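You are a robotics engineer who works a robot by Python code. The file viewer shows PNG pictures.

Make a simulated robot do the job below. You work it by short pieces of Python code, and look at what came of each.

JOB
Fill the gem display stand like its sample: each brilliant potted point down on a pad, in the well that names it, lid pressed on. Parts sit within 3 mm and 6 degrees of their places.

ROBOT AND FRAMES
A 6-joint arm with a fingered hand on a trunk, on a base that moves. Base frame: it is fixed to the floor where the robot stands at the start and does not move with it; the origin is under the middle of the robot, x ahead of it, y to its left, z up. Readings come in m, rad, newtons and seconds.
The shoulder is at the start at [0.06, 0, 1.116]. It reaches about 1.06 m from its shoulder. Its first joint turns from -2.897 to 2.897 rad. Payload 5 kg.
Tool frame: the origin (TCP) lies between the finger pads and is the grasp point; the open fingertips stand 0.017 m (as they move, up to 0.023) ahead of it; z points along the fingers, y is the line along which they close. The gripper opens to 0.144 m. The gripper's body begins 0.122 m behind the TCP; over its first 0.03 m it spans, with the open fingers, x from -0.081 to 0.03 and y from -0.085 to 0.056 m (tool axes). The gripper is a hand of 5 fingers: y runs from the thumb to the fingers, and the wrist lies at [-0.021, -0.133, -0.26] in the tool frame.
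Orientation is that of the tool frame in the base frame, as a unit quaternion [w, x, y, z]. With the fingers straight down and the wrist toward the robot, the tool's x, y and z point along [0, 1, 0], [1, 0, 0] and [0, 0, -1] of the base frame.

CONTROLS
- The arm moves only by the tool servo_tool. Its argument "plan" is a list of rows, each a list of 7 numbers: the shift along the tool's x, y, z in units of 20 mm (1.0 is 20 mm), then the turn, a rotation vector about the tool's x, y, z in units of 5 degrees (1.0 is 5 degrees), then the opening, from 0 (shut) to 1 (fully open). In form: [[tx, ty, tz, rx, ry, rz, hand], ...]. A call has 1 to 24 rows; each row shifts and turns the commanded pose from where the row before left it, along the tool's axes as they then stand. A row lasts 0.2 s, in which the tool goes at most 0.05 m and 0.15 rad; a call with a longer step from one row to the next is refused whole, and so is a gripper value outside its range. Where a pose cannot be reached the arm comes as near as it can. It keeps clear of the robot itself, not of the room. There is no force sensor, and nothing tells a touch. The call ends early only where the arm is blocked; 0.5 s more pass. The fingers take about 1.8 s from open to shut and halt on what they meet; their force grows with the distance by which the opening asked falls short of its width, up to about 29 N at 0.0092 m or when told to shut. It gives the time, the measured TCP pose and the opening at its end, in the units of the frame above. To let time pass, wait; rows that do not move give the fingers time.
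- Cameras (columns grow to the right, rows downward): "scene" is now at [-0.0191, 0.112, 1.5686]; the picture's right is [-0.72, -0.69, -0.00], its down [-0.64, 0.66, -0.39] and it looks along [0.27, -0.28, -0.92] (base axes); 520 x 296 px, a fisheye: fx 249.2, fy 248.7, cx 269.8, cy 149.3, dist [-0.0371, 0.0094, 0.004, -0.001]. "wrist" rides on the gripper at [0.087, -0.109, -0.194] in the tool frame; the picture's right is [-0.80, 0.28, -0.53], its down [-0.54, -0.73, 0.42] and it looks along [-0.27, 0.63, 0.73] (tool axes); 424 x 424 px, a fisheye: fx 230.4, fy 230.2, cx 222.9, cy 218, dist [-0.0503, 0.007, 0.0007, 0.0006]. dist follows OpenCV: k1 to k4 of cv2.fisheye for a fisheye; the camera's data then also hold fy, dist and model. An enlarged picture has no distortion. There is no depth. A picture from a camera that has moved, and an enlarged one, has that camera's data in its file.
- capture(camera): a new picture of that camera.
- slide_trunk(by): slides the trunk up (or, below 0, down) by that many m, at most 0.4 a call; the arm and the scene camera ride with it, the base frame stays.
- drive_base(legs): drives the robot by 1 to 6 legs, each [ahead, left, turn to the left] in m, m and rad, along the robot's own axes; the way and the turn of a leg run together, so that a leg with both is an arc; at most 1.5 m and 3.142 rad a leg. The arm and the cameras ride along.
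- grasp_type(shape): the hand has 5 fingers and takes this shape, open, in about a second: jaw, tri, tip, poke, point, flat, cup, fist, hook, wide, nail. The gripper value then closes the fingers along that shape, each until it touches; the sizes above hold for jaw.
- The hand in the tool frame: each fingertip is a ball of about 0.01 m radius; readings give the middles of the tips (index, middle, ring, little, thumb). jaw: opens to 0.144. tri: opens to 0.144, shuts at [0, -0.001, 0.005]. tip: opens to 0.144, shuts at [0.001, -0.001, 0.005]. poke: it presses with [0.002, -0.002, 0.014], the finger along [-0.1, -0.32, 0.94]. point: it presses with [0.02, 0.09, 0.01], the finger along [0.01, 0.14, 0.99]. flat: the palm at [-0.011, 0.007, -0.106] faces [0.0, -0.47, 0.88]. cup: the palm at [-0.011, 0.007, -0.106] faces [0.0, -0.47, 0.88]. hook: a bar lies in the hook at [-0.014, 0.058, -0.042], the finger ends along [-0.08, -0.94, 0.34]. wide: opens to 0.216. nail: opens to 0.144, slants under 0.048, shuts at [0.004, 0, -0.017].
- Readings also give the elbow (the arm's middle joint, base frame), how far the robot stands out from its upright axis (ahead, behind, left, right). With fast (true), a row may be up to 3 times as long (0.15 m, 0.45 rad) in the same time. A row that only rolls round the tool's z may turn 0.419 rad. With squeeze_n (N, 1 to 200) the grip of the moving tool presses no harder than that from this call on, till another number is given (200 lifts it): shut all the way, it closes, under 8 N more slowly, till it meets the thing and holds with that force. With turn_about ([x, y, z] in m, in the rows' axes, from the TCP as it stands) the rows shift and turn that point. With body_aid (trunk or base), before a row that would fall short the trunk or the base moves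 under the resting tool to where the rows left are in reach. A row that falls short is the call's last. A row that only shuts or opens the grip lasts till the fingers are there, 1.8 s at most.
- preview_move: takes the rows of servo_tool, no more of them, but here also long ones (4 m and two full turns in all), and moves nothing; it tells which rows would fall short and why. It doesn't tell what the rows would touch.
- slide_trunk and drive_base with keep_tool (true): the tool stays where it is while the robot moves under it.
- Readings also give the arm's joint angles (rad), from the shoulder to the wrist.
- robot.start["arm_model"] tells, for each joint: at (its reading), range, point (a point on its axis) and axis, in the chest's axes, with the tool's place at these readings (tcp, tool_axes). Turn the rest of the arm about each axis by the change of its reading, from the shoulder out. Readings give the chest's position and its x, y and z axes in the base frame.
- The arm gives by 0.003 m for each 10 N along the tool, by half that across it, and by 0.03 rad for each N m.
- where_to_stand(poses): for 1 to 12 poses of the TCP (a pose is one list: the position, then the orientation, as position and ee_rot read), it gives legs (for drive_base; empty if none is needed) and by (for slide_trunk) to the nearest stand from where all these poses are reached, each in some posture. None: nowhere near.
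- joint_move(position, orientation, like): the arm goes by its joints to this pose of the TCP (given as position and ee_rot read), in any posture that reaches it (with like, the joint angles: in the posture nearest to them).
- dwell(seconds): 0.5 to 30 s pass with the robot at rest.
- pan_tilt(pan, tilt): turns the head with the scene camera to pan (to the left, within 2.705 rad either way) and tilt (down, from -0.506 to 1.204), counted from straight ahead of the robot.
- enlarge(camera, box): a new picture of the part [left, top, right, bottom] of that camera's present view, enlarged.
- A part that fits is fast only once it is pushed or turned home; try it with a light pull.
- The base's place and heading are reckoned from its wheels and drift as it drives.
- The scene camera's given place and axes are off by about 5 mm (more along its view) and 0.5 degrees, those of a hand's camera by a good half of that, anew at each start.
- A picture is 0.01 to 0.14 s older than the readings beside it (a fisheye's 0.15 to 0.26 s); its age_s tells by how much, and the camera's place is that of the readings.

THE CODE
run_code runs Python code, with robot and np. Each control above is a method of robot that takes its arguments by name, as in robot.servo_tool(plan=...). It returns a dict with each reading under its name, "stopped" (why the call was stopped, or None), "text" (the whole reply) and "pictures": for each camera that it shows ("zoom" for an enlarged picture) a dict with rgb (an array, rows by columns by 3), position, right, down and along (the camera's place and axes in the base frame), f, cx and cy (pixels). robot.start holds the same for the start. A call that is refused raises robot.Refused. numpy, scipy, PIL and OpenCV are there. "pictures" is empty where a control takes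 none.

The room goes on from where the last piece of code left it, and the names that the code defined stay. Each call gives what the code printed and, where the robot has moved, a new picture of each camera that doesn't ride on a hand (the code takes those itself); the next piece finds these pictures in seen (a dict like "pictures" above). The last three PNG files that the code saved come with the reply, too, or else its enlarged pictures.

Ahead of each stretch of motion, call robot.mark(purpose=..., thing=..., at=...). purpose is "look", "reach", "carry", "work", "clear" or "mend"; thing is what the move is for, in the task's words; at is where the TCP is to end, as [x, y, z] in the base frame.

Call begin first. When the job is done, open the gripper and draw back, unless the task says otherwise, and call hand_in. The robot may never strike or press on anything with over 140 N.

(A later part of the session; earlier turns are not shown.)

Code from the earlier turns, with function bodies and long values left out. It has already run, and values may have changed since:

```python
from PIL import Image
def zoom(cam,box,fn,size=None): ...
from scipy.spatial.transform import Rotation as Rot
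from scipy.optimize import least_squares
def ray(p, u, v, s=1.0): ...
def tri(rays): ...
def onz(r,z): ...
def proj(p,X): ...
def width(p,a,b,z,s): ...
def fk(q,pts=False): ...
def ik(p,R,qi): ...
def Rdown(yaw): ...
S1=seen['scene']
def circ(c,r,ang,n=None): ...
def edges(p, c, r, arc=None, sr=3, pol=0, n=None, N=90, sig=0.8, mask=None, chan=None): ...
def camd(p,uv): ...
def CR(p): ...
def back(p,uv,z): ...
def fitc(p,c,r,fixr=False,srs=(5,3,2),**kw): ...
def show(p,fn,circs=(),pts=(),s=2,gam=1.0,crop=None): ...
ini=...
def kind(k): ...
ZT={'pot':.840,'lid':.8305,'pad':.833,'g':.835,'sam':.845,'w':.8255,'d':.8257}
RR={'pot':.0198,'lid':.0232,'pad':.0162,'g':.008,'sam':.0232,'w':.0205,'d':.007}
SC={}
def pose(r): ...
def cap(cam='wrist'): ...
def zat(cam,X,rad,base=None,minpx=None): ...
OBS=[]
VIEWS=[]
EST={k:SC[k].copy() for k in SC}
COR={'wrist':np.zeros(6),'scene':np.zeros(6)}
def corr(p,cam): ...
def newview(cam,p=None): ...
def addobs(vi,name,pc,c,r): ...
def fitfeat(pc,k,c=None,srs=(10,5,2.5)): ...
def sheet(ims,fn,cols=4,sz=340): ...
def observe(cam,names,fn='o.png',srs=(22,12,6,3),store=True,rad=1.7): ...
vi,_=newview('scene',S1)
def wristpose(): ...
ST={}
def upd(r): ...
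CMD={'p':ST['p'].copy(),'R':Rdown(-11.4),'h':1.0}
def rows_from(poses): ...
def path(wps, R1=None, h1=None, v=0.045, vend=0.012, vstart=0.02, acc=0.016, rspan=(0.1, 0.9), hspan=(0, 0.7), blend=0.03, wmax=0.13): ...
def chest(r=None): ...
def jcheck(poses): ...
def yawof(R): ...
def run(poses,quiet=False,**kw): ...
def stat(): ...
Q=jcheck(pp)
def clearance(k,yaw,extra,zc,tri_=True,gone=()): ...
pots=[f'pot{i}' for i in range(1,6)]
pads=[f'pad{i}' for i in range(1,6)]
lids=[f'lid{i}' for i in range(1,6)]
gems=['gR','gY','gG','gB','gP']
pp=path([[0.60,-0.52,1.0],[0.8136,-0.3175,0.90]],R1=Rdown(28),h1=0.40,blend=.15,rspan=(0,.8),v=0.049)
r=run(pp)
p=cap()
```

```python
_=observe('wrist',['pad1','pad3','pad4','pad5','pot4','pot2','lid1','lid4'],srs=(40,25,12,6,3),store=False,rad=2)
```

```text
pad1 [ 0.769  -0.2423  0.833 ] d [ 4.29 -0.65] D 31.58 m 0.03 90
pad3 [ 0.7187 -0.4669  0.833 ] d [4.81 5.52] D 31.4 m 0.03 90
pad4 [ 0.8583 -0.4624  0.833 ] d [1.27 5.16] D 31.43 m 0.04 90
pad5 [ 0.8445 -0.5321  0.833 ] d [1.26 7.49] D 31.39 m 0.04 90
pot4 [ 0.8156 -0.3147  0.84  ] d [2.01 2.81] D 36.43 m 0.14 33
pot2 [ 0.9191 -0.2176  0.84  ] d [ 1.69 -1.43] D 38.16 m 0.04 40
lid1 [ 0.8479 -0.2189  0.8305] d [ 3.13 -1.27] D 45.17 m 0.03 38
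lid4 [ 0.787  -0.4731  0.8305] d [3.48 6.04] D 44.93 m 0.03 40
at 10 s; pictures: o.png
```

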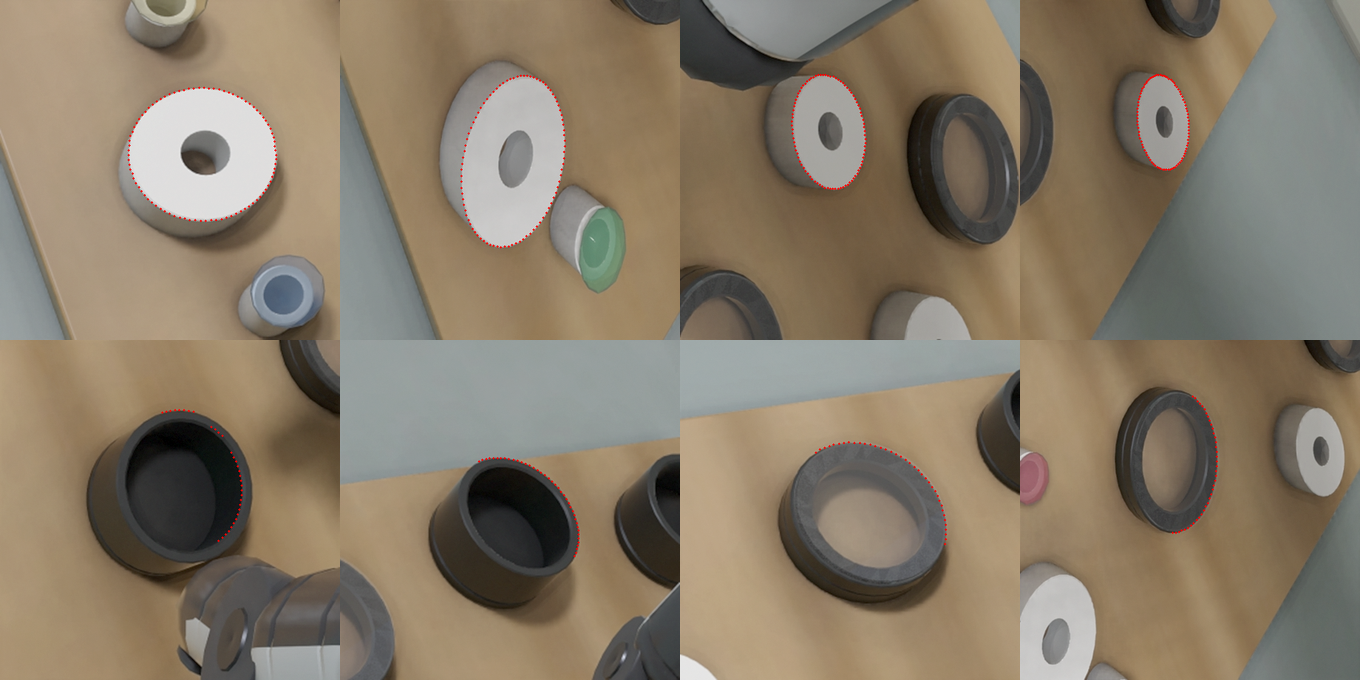

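```python
def BA(verbose=True,vp=0.0003,vr=0.0008):
    names=sorted({o[1] for o in OBS});cls=sorted({zcls(n) for n in names});nv=len(VIEWS)
    ni={n:i for i,n in enumerate(names)};ci={c:i for i,c in enumerate(cls)}
    x0=np.r_[COR['wrist'],COR['scene'],np.ravel([EST[n][:2] for n in names]),[ZT[c] for c in cls],np.zeros(6*nv)]
    vi=np.array([o[0] for o in OBS]);fi=np.array([ni[o[1]] for o in OBS]);zi=np.array([ci[zcls(o[1])] for o in OBS]);D=np.array([o[2] for o in OBS])
    sg=np.array([(0.00008 if kind(o[1]) in('pad','w') else 0.0002)*(2 if VIEWS[o[0]]['cam']=='scene' else 1) for o in OBS])
    n1=12+2*len(names);n2=n1+len(cls)
    VO=np.array([v['o'] for v in VIEWS]);VR=np.array([v['R'] for v in VIEWS]);isS=np.array([v['cam']=='scene' for v in VIEWS])
    def f(x,raw=False):
        cx=np.where(isS[:,None],x[6:12],x[:6]);vx=x[n2:].reshape(-1,6)
        R=VR@Rot.from_rotvec(cx[:,:3]+vx[:,:3]).as_matrix();o=VO+np.einsum('nij,nj->ni',VR,cx[:,3:]+vx[:,3:])
        X=np.c_[x[12:n1].reshape(-1,2)[fi],x[n1:n2][zi]]
        d=np.einsum('nij,nj->ni',R[vi],D);e=np.cross(X-o[vi],d)
        if raw:return e,np.linalg.norm(X-o[vi],axis=1)
        return np.r_[(e/sg[:,None]).ravel(),x[:3]/.004,x[3:6]/.0025,x[6:9]/.008,x[9:12]/.006,(vx[:,:3]/vr).ravel(),(vx[:,3:]/vp).ravel()]
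    s=least_squares(f,x0,x_scale=1e-3,loss='soft_l1',f_scale=2.5);x=s.x
    COR['wrist']=x[:6].copy();COR['scene']=x[6:12].copy()
    for c in cls:ZT[c]=x[n1+ci[c]]
    for n in names:EST[n]=np.r_[x[12+2*ni[n]:14+2*ni[n]],ZT[zcls(n)]]
    for v,vx in zip(VIEWS,x[n2:].reshape(-1,6)):v['vx']=vx
    cov=np.linalg.inv(s.jac.T@s.jac);sd=np.sqrt(np.diag(cov))
    e,dist=f(x,True);en=np.linalg.norm(e,axis=1)*1e3
    if verbose:
        print('wrist rot deg',np.degrees(x[:3]).round(2),'+-',np.degrees(sd[:3]).round(2),'mm',(x[3:6]*1e3).round(2),'+-',(sd[3:6]*1e3).round(2))
        print('scene rot deg',np.degrees(x[6:9]).round(2),'mm',(x[9:12]*1e3).round(2))
        print({c:round(ZT[c],4) for c in cls},'sd',(sd[n1:n2]*1e3).round(1))
        print('res mm rms',np.sqrt((en**2).mean()).round(3),'worst',[(OBS[i][0],OBS[i][1],en[i].round(2)) for i in np.argsort(-en)[:4]])
        for v in range(max(0,nv-4),nv):
            m=vi==v
            if m.any():print(' view',v,VIEWS[v]['cam'],'noise',np.degrees(VIEWS[v]['vx'][:3]).round(2),(VIEWS[v]['vx'][3:]*1e3).round(2),{c:round(float(np.median([2e3*OBS[i][3]*dist[i] for i in np.where(m&(zi==ci[c]))[0]])),2) for c in cls if (m&(zi==ci[c])).any()})
def zcls(n): return kind(n)
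vi,res=observe('wrist',['pad1','pad3','pad4','pad5','pot2','lid1','lid4'],srs=(40,25,12,6,3),store=True,rad=2)
BA()
```

```text
pad1 [ 0.769  -0.2423  0.833 ] d [ 4.29 -0.65] D 31.58 m 0.03 90
pad3 [ 0.7187 -0.4669  0.833 ] d [4.81 5.52] D 31.4 m 0.03 90
pad4 [ 0.8583 -0.4624  0.833 ] d [1.27 5.16] D 31.43 m 0.03 90
pad5 [ 0.8445 -0.5321  0.833 ] d [1.26 7.49] D 31.39 m 0.04 90
pot2 [ 0.9191 -0.2176  0.84  ] d [ 1.68 -1.43] D 38.16 m 0.04 40
lid1 [ 0.8479 -0.2189  0.8305] d [ 3.13 -1.28] D 45.17 m 0.03 38
lid4 [ 0.787  -0.4731  0.8305] d [3.48 6.04] D 44.93 m 0.03 40
wrist rot deg [-0.37  0.18 -0.12] +- [0.09 0.07 0.1 ] mm [ 1.09 -1.22  1.08] +- [2.29 2.18 2.41]
scene rot deg [0.16 0.03 0.2 ] mm [-0.55  1.81  0.71]
{'d': np.float64(0.8188), 'lid': np.float64(0.8205), 'pad': np.float64(0.8239), 'pot': np.float64(0.83), 'w': np.float64(0.8182)} sd [2.6 2.7 2.6 3.2 2.6]
res mm rms 0.05 worst [(0, 'wP', np.float64(0.14)), (0, 'lid4', np.float64(0.11)), (0, 'wR', np.float64(0.1)), (0, 'wY', np.float64(0.1))]
 view 0 scene noise [0. 0. 0.] [-0.  0.  0.] {'d': 14.44, 'lid': 46.32, 'pad': 32.78, 'pot': 39.24, 'w': 41.03}
 view 1 wrist noise [-0.03 -0.01  0.  ] [-0.03  0.06  0.1 ] {'d': 14.4, 'pad': 32.99, 'w': 41.24}
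 view 3 wrist noise [ 0.02  0.02 -0.01] [ 0.04 -0.08 -0.08] {'lid': 46.88, 'pad': 32.69, 'pot': 39.62}
at 10 s; pictures: o.png
```

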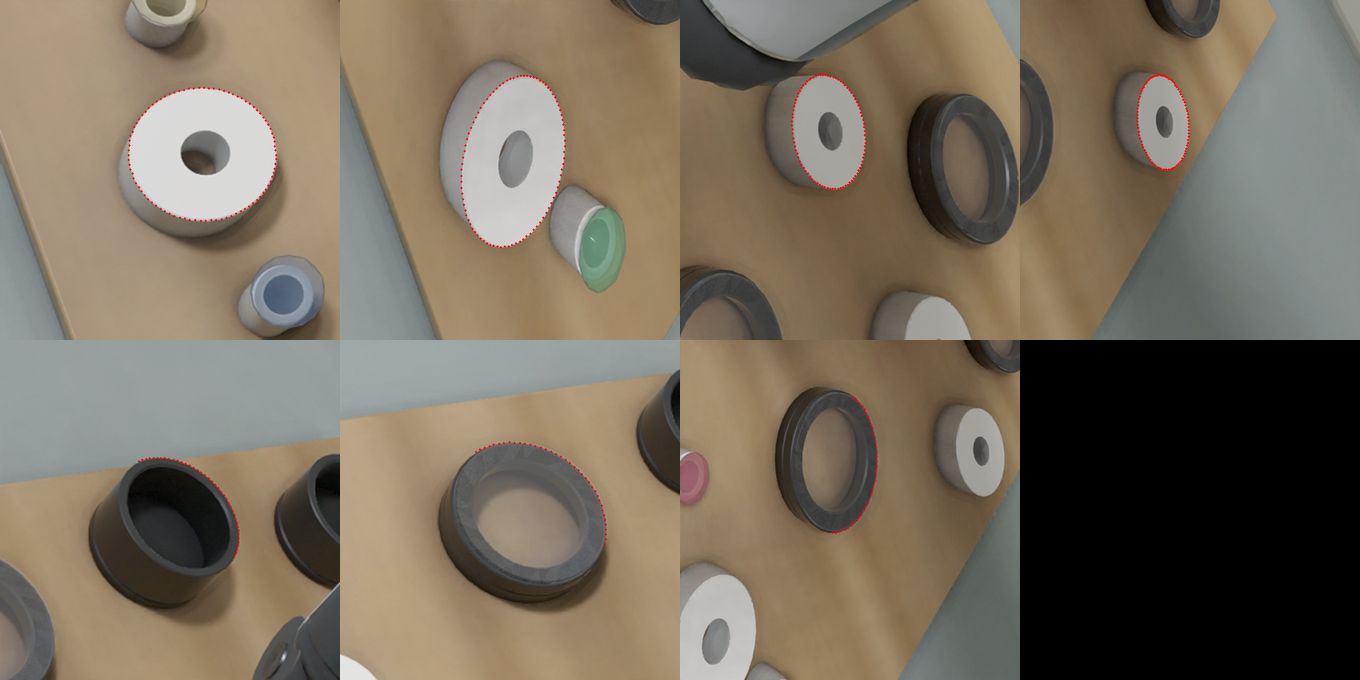

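```python
for k in EST:
    if kind(k) in('g','sam'):
        p0=corr(ini[k][0],'scene');ZT['g']=ZT['pad']+.002;ZT['sam']=ZT['w']+.0195
        EST[k]=back(p0,proj(ini[k][0],SC[k]),ZT[kind(k)])[0]
def tipsw(r=None):
    r=r or ST['r'];p,R=pose(r);return np.array(r['fingertips'])@R.T+p
def sph(pc,c,r):
    n=c-pc['position'];n/=np.linalg.norm(n);a=np.cross(n,[0,0,1.]);a/=np.linalg.norm(a);b=np.cross(n,a)
    t=np.linspace(0,2*np.pi,40)[:,None];return proj(pc,c+r*(np.cos(t)*a+np.sin(t)*b))
T=tipsw()
zw=corr(zat('wrist',T[[0,1,4]].mean(0),.062),'wrist');zs=corr(zat('scene',T[[0,1,4]].mean(0),.07),'scene')
show(zw,'z1.png',pts=[sph(zw,T[i],.01) for i in(0,1,4)],s=2.4,gam=.6);show(zs,'z2.png',pts=[sph(zs,T[i],.01) for i in(0,1,4)],gam=.6)
zp=corr(zat('wrist',EST['pot4']-[0,0,.008],.03),'wrist');show(zp,'z3.png',circs=[(EST['pot4'],.0197)],s=2.4,gam=.5)
```

```text
at 10 s; pictures: z1.png, z2.png, z3.png
```

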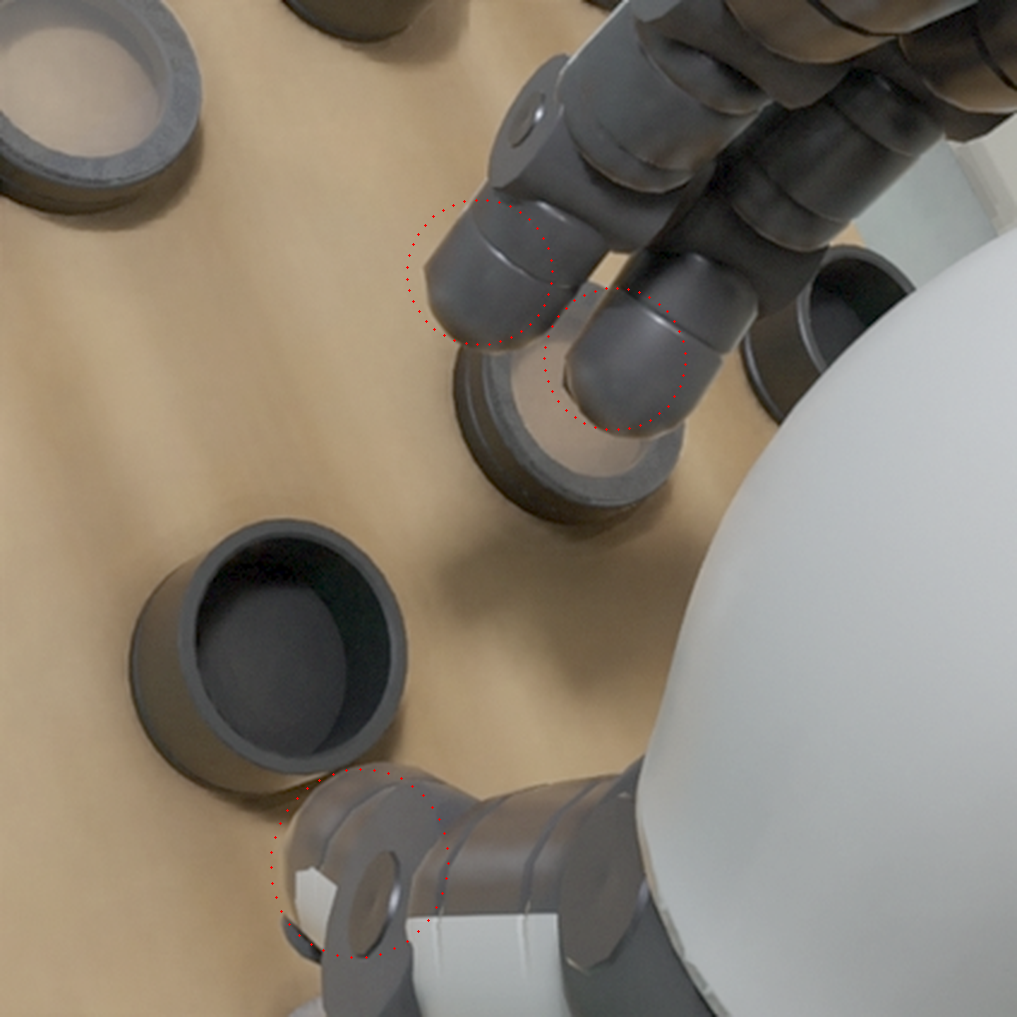

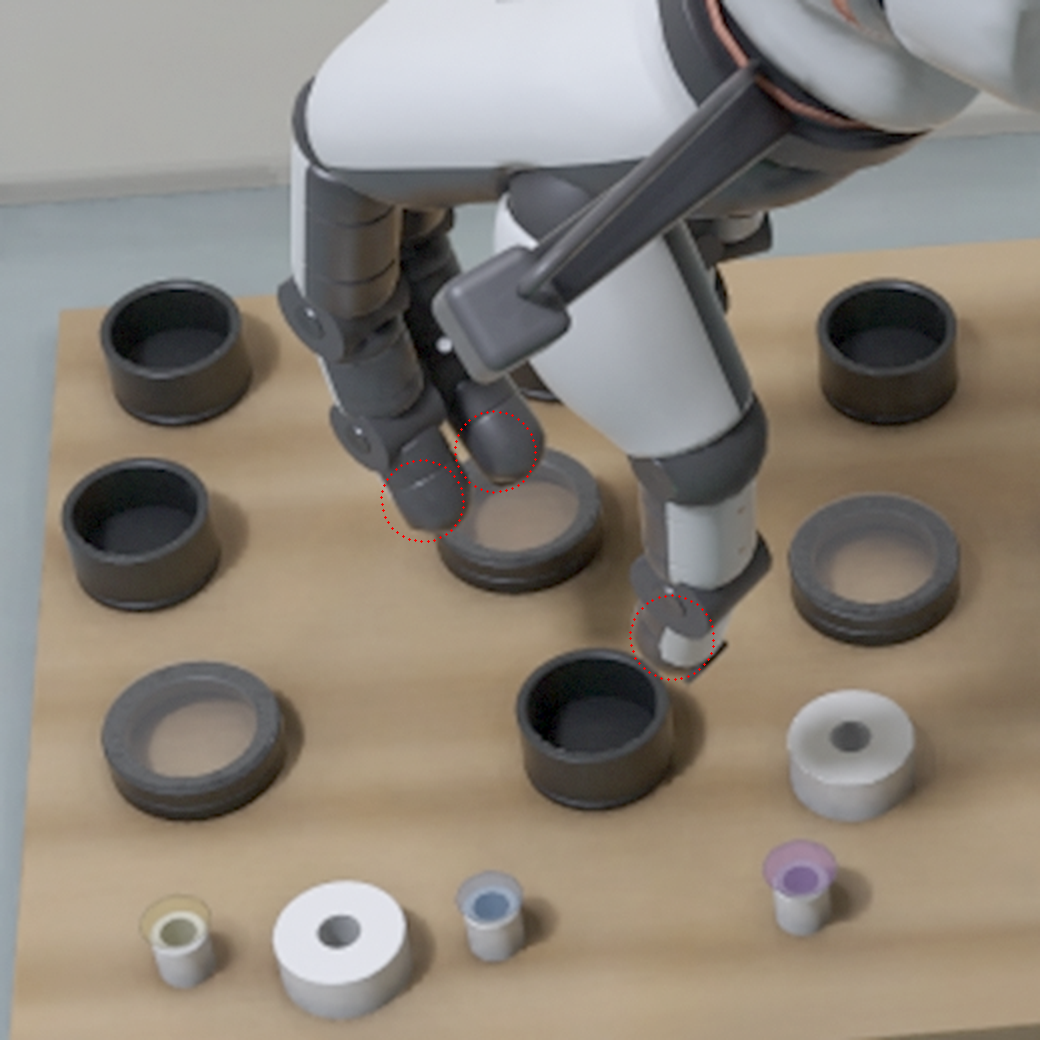

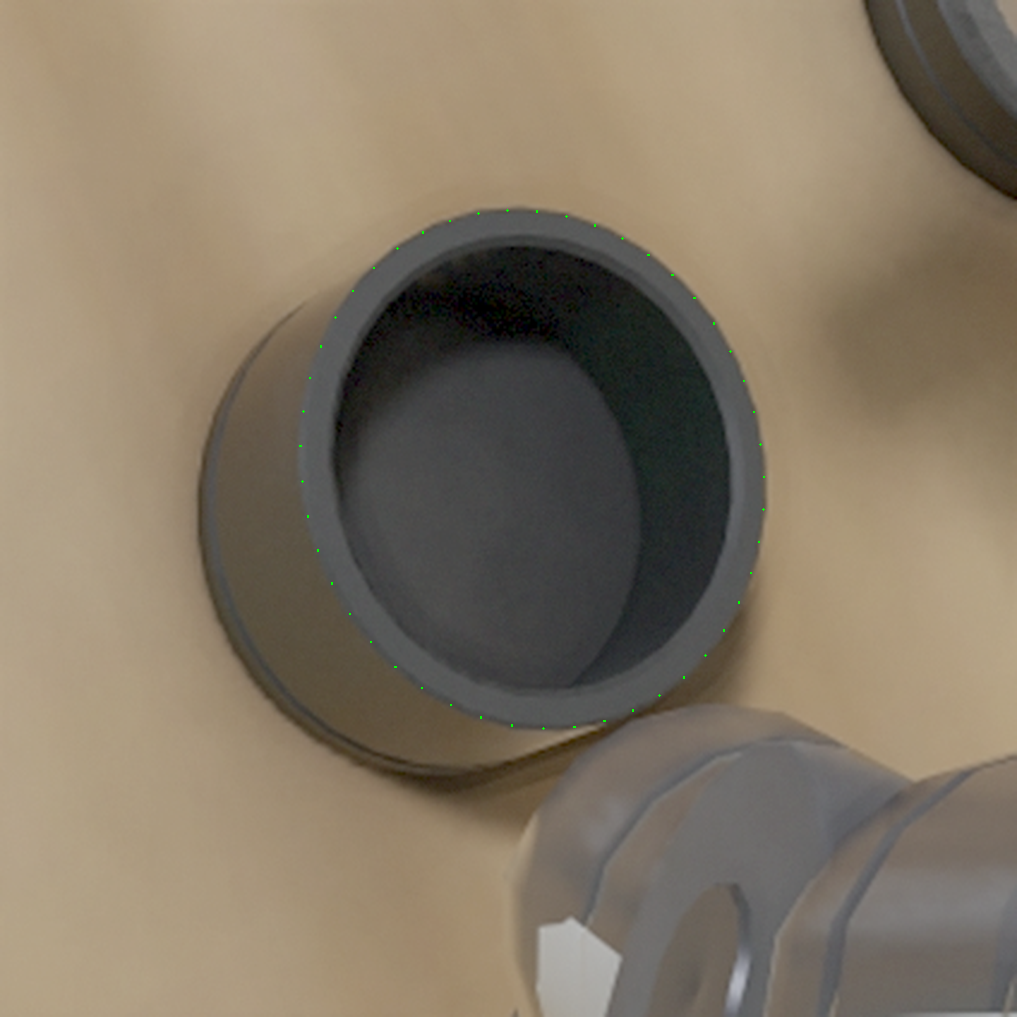

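```python
def fitz(p,c,r,z0,arc,pol=0,fixr=True,srs=(12,6,3),**kw):
    z=z0
    for sr in srs:
        e=edges(p,[c[0],c[1],z],r,arc=arc,sr=sr,pol=pol,**kw)
        def f(x):
            X=back(p,e,x[0]);return (np.hypot(X[:,0]-c[0],X[:,1]-c[1])-(r if fixr else x[1]))*1e3
        s=least_squares(f,[z,r],loss='cauchy',f_scale=.15,x_scale=1e-3);z=s.x[0];r=r if fixr else s.x[1]
    return z,r,e,np.median(np.abs(s.fun))
c,ro,e0,m=fitc(zp,EST['pot4'],.0197,arc=(95,265),pol=1,srs=(4,2));print('outer',c,ro*2e3,m)
ci_,ri,e1,m=fitc(zp,c,.0170,srs=(4,2),pol=1);print('inner',ci_,ri*2e3,m)
z,rr,e2,m=fitz(zp,c,.0198,c[2]-.021,(-70,70),pol=1,fixr=False);print('foot',(c[2]-z)*1e3,rr*2e3,m)
z,rr,e3,m=fitz(zp,c,ri,c[2]-.019,(130,230),pol=-1,fixr=True);print('floor',(c[2]-z)*1e3,rr*2e3,m)
i1=show(zp,None,pts=[e0,e1,e2,e3],s=1.6,gam=.5)
zq=corr(zat('wrist',EST['pad1']-[0,0,.005],.026),'wrist')
c,rp,e0,m=fitc(zq,EST['pad1'],.0163,srs=(4,2),pol=-1);print('pad',c,rp*2e3)
z,rr,e2,m=fitz(zq,c,rp,c[2]-.015,(-70,70));print('pad h',(c[2]-z)*1e3,m)
c2,rh,e1,m=fitc(zq,c,.0052,srs=(4,2),pol=1);print('hole',c2,rh*2e3)
i2=show(zq,None,pts=[e0,e1,e2],s=1.6,gam=.7)
zl=corr(zat('wrist',EST['lid1']-[0,0,.005],.032),'wrist')
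c,rl,e0,m=fitc(zl,EST['lid1'],.0234,srs=(4,2),arc=(100,260),pol=1);print('lid',c,rl*2e3)
z,rr,e2,m=fitz(zl,c,rl,c[2]-.012,(-70,70),pol=1);print('lid h',(c[2]-z)*1e3,m)
i3=show(zl,None,pts=[e0,e2],s=1.6,gam=.6)
zs_=corr(zat('wrist',EST['sample']-[0,0,.005],.03),'wrist');i4=show(zs_,None,s=1.6,gam=.7)
sheet([i1,i2,i3,i4],'o.png',2,660)
ims=[show(corr(zat('wrist',EST[g]-[0,0,.004],.018),'wrist'),None,s=1.6) for g in['gY','gB','gP','gR']];sheet(ims,'o2.png',2,600)
```

```text
outer [ 0.8243 -0.3192  0.83  ] 39.82069789142171 0.02699719971398576
inner [ 0.824  -0.3192  0.83  ] 33.91879566278797 0.09091236546916043
foot 20.004915495189792 39.702550226497806 0.04232325558908151
floor 16.063751522891412 33.91879566278797 0.08328897069475975
pad [ 0.774  -0.2424  0.8239] 32.689181591414794
pad h 13.956020827199378 0.12840156058144953
hole [ 0.7742 -0.2423  0.8239] 10.915102150458369
lid [ 0.856  -0.2183  0.8205] 46.78327832535599
lid h 10.90382939212331 0.04145963084784335
at 10 s; pictures: o.png, o2.png
```

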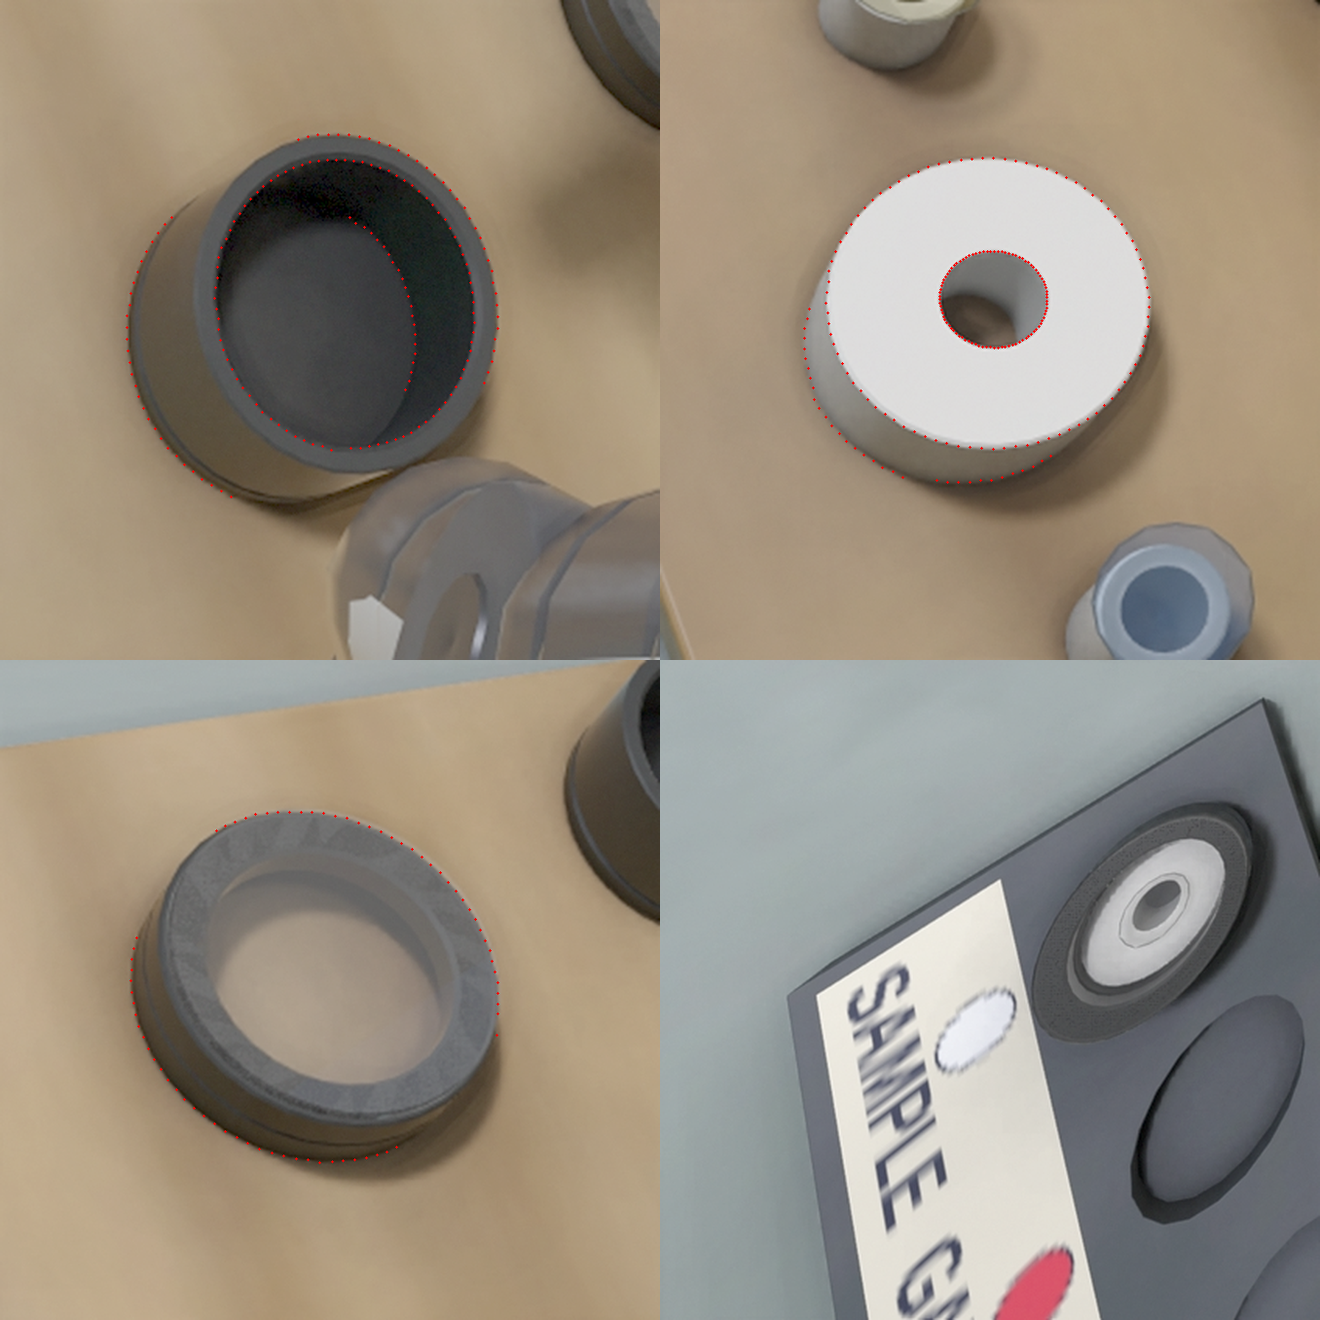

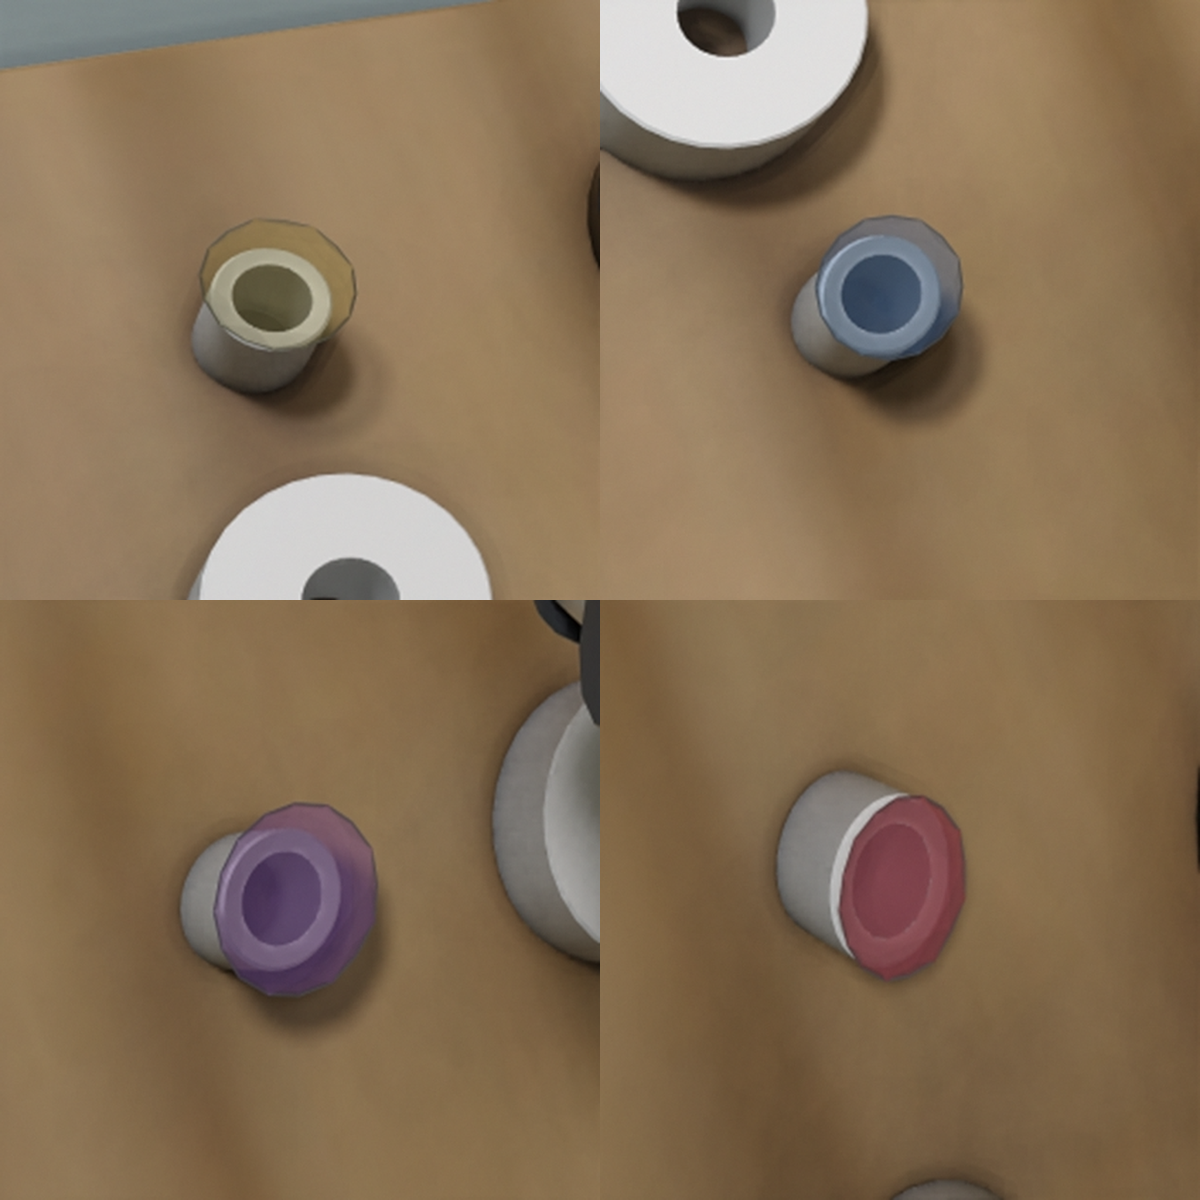

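```python
RR.update(pot=.0199,lid=.0234,pad=.01633,w=.02058,sam=.0234,d=.0072)
ZB=0.8093
R=CMD['R'];tg=np.r_[EST['pot4'][:2],ZB+.0208]-R@[0,.0008,0]
robot.mark(purpose='reach',thing='pot',at=tg.tolist())
r=run(path([tg+[0,0,.035],tg],v=.03,vend=.008,acc=.012))
def potfit(z,c):
    c1,ro,e0,m=fitc(z,c,RR['pot'],arc=(100,260),pol=1,srs=(14,6,2.5),fixr=True)
    return c1,e0,m
zp=corr(zat('wrist',EST['pot4'],.04),'wrist');c,e0,m=potfit(zp,EST['pot4']);print(c,(c-EST['pot4'])*1e3,m)
T=tipsw();show(zp,'z1.png',pts=[e0]+[sph(zp,T[i],.01) for i in(0,1,4)],s=2.2,gam=.6)
zs=corr(zat('scene',EST['pot4'],.055),'scene');show(zs,'z2.png',pts=[sph(zs,T[i],.01) for i in(0,1,4)],gam=.6,s=1.6)
```

```text
t 11.5 pos [ 0.8281 -0.3178  0.8417] err mm [ 4.5  1.9 11.6] rot err deg [ 0.59 -1.02 -0.01] w 0.0571 J [-0.178, 0.665, 0.0, 1.717, 1.011, 0.401, -1.604] chest z 1.1158
  tips [[0.0124, 0.0366, 0.0048], [-0.0118, 0.0395, 0.0055], [-0.035, -0.0096, -0.0792], [-0.052, -0.0122, -0.0881], [-0.0001, -0.0401, 0.0044]]
[ 0.826 -0.315  0.83 ] [1.7327 4.2842 0.    ] 0.052137456949831115
at 12 s; pictures: scene, z1.png, z2.png
```

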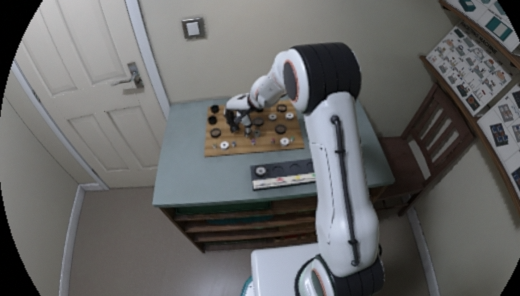

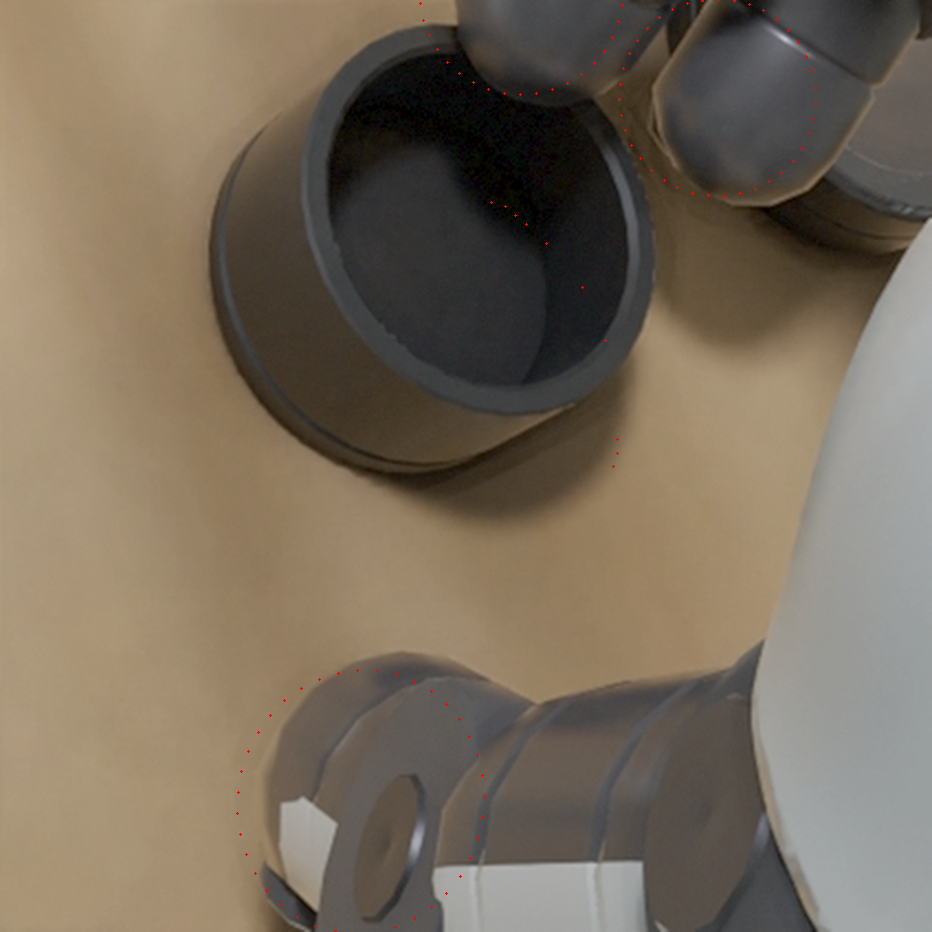

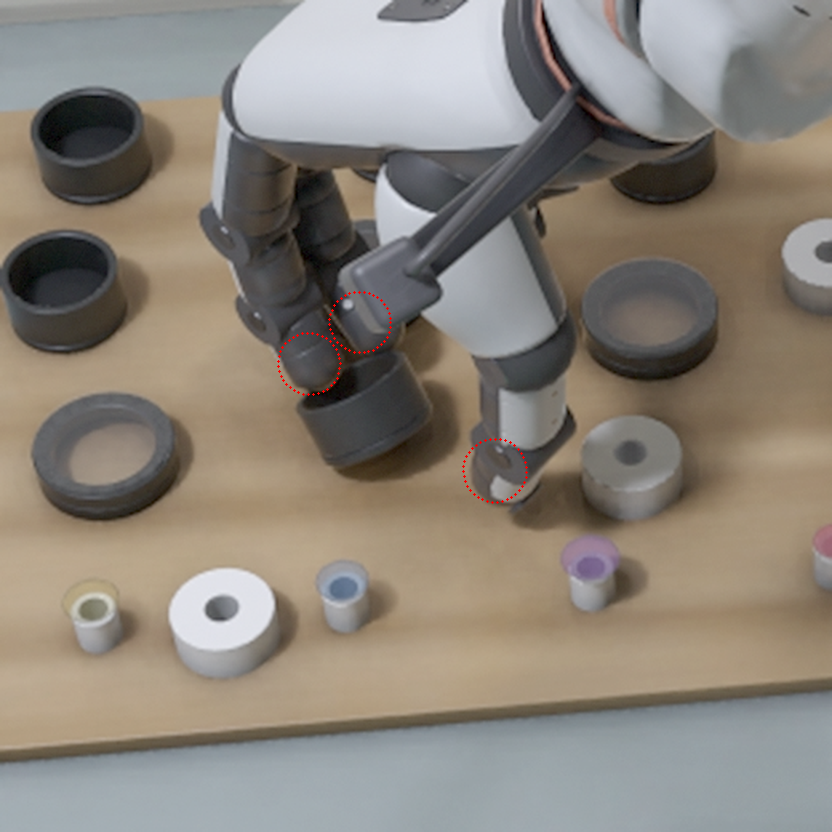

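```python
print(ST['r']['text'])
tg=CMD['p']+[0,0,.036]
robot.mark(purpose='mend',thing='pot',at=tg.tolist())
r=run(path([tg],v=.007,vstart=.007,vend=.007))
zp=corr(zat('wrist',EST['pot4'],.055),'wrist')
T=tipsw();show(zp,'z1.png',circs=[(EST['pot4'],.0199)],pts=[sph(zp,T[i],.01) for i in(0,1,4)],s=2.2,gam=.6)
zs=corr(zat('scene',EST['pot4'],.1),'scene');show(zs,'z2.png',circs=[(EST[k],RR[kind(k)]) for k in EST],pts=[sph(zs,T[i],.01) for i in(0,1,4)],gam=.6,s=2)
```

```text
time: 11.5
position: [0.8281, -0.3178, 0.8417]
ee_rot: [0.005, 0.515, 0.857, 0.009]
gripper_width: 0.0571
shape: tri
fingertips: [[0.0124, 0.0366, 0.0048], [-0.0118, 0.0395, 0.0055], [-0.035, -0.0096, -0.0792], [-0.052, -0.0122, -0.0881], [-0.0001, -0.0401, 0.0044]]
joint angles: [-0.178, 0.665, 0.0, 1.717, 1.011, 0.401, -1.604]
elbow: [0.4034, -0.3944, 1.3708]
joints allow a turn about the tool's z of: [0.175, -1.571]
trunk travel left (down, up): [-0.525, 0.065]
robot x, y, heading: [0.097, -0.3787, -0.192]
stands out: [0.789, 0.319, 0.319, 0.319]
chest position: [0.0987, -0.378, 1.1158]
chest axes: [[0.9803, -0.1975, -0.0004], [0.1975, 0.9803, -0.0005], [0.0005, 0.0004, 1.0]]
head pan, tilt: [-0.099, 0.918]
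t 13.6 pos [ 0.8244 -0.3182  0.8675] err mm [0.8 1.5 1.4] rot err deg [ 0.1  -0.06 -0.01] w 0.0569 J [-0.182, 0.611, 0.0, 1.723, 0.836, 0.429, -1.436] chest z 1.1162
  tips [[0.0125, 0.0387, 0.0056], [-0.0118, 0.0395, 0.0055], [-0.035, -0.0096, -0.0792], [-0.052, -0.0122, -0.0881], [-0.0001, -0.0401, 0.0044]]
at 14 s; pictures: scene, z1.png, z2.png
```

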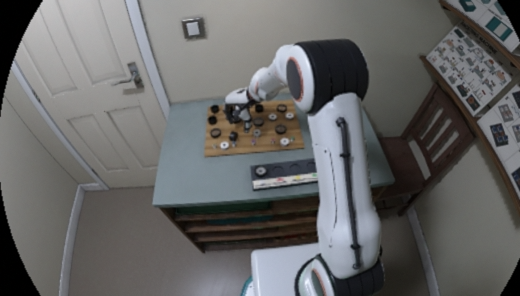

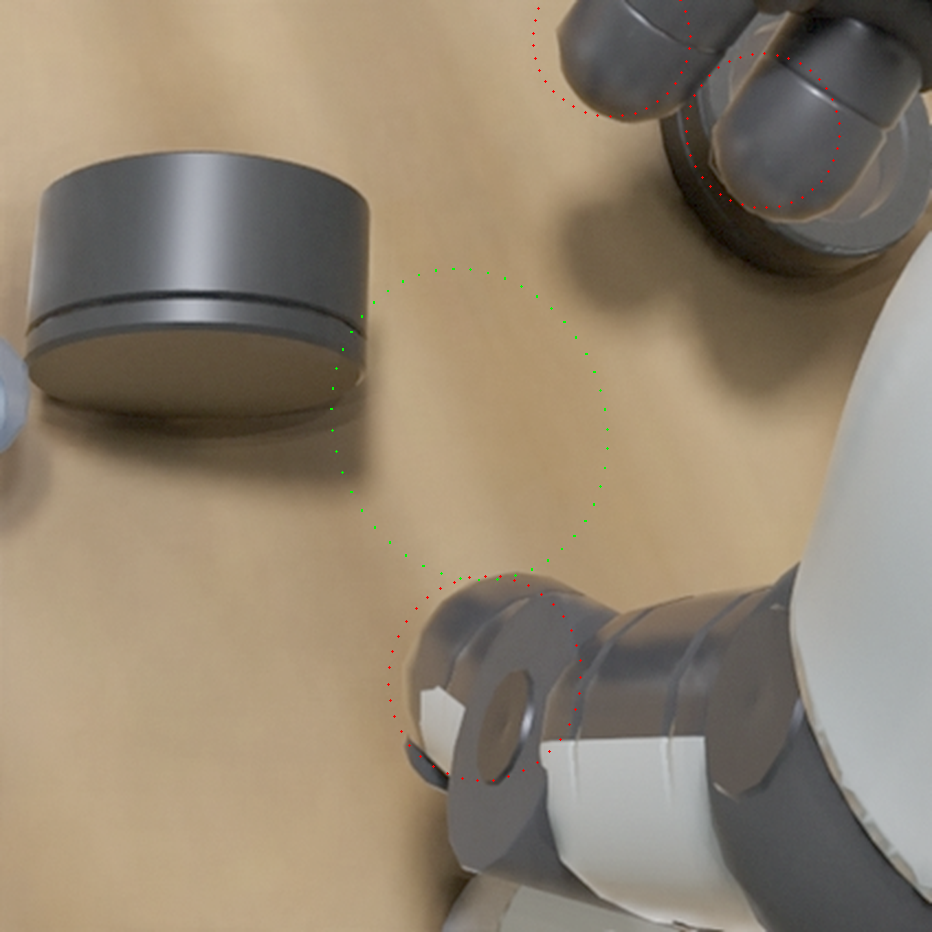

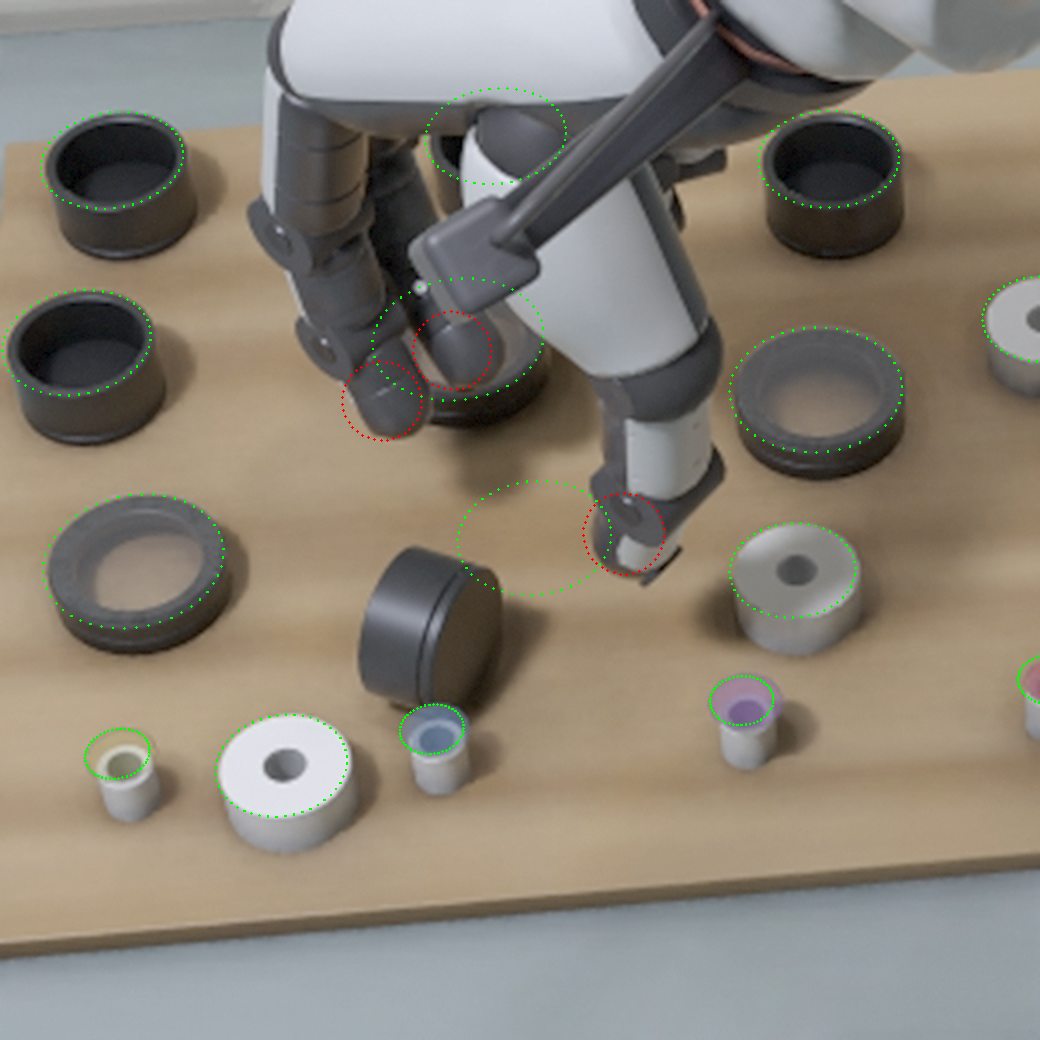

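```python
g=np.array([0.795,-0.29,ZB+.02])
zw=corr(zat('wrist',g,.05),'wrist');zs=corr(zat('scene',g,.06),'scene')
def ring(c,ax,r,n=60):
    a=np.cross(ax,[0,0,1.]);a/=np.linalg.norm(a);b=np.cross(ax,a);t=np.linspace(0,2*np.pi,n)[:,None]
    return c+r*(np.cos(t)*a+np.sin(t)*b)
show(zw,'z1.png',s=2.2,gam=.7);show(zs,'z2.png',s=2,gam=.7)
print({k:EST[k] for k in gems+['pad1','pad2','lid1','lid2']})
```

```text
{'gR': array([ 0.742 , -0.4336,  0.8259]), 'gY': array([ 0.7883, -0.2037,  0.8259]), 'gG': array([ 0.7275, -0.5105,  0.8259]), 'gB': array([ 0.7727, -0.2805,  0.8259]), 'gP': array([ 0.7586, -0.3572,  0.8259]), 'pad1': array([ 0.7741, -0.2422,  0.8239]), 'pad2': array([ 0.7987, -0.3815,  0.8239]), 'lid1': array([ 0.8562, -0.2181,  0.8205]), 'lid2': array([ 0.9104, -0.3169,  0.8205])}
at 14 s; pictures: z1.png, z2.png
```

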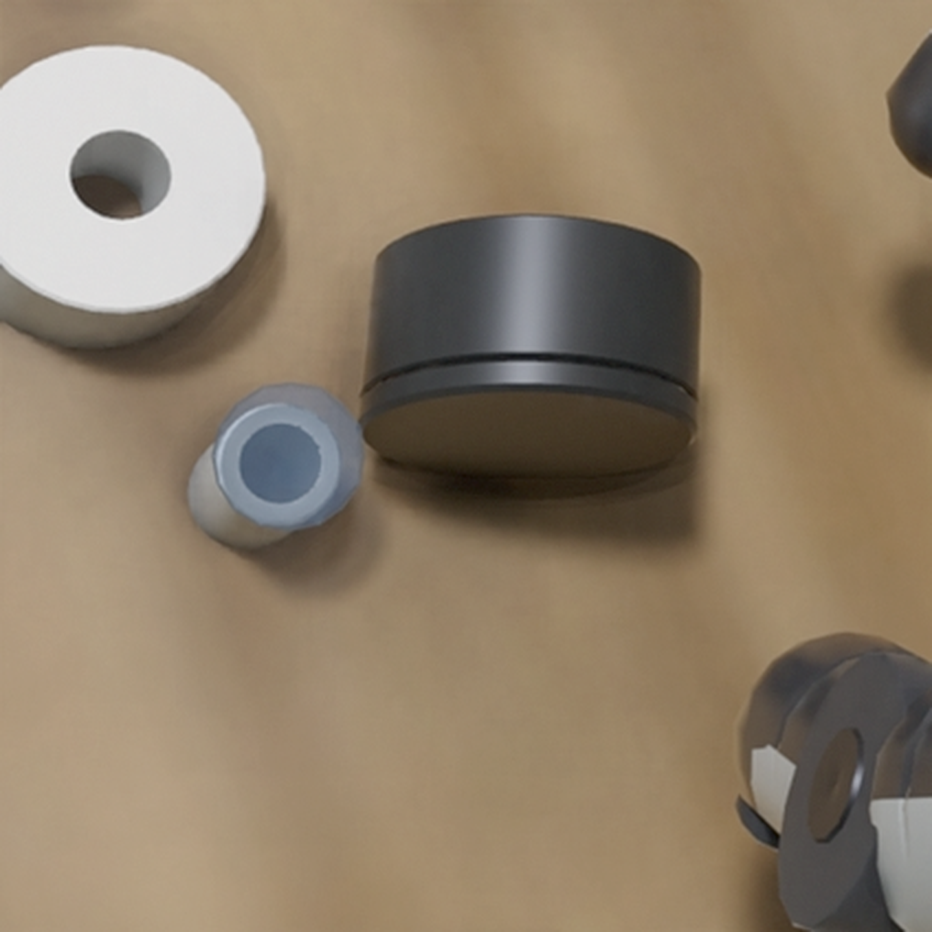

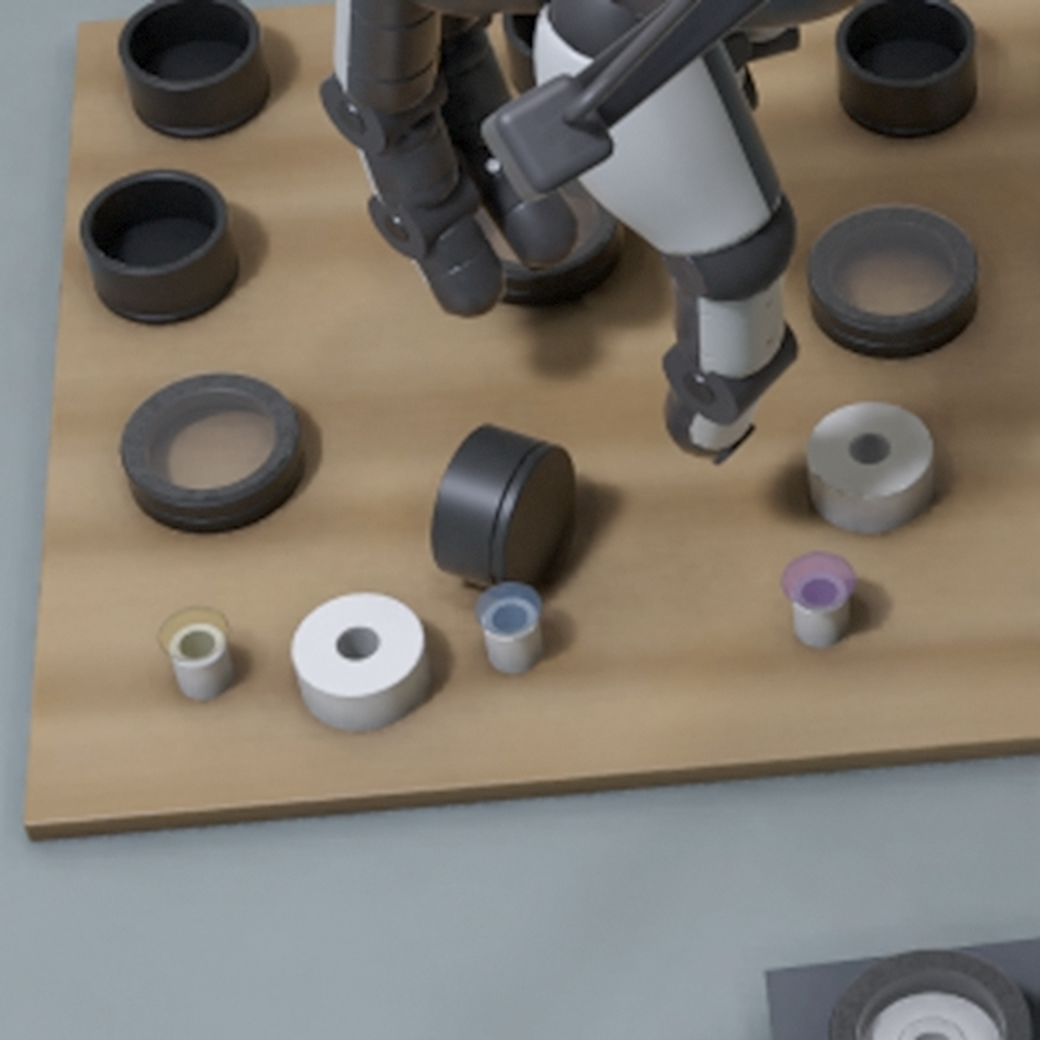

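```python
def d2(p,P,uv,s):
    Q=(proj(p,P)+.5)*s-.5;return [np.min(np.linalg.norm(Q-np.array(u),axis=1)) for u in uv]
def f(x):
    c=np.array([x[0],x[1],ZB+.0199]);ax=np.array([np.cos(x[2]),np.sin(x[2]),0])
    B=ring(c+ax*.0005,ax,.0197,1500);Tt=ring(c+ax*.0203,ax,.0199,1500)
    return np.r_[d2(zw,B,[(361,425),(697,428),(530,384),(530,475)],2.2),d2(zw,Tt,[(378,258),(530,213),(699,264),(440,225),(630,227)],2.2),d2(zs,B,[(556,444),(576,490),(522,584)],2),d2(zs,Tt,[(432,530),(450,464),(487,426)],2)]
s=least_squares(f,[0.797,-0.297,np.radians(65)],x_scale=[1e-3,1e-3,.02],diff_step=1e-3);print(s.x[:2],np.degrees(s.x[2]),s.fun.round(1))
PC=np.array([s.x[0],s.x[1],ZB+.0199]);PA=np.array([np.cos(s.x[2]),np.sin(s.x[2]),0])
sheet([show(z,None,pts=[proj(z,ring(PC,PA,.0199)),proj(z,ring(PC+PA*.0207,PA,.0199))],s=1.6,gam=.7) for z in(zw,zs)],'o.png',2,680)
# where it lands
land=PC-PA*.0199;print('lands',land,[ (k,round((np.linalg.norm((land-EST[k])[:2])-.0199-RR[kind(k)])*1e3,1)) for k in('gB','gP','pad2')])
```

```text
[ 0.7968 -0.2941] 50.34688531413336 [0.2 3.5 0.7 1.8 1.5 5.4 2.9 1.8 3.6 1.9 7.1 2.7 5.3 6.4 6.6]
lands [ 0.7841 -0.3094  0.8292] [('gB', np.float64(3.2)), ('gP', np.float64(26.3)), ('pad2', np.float64(37.3))]
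at 14 s; pictures: o.png
```

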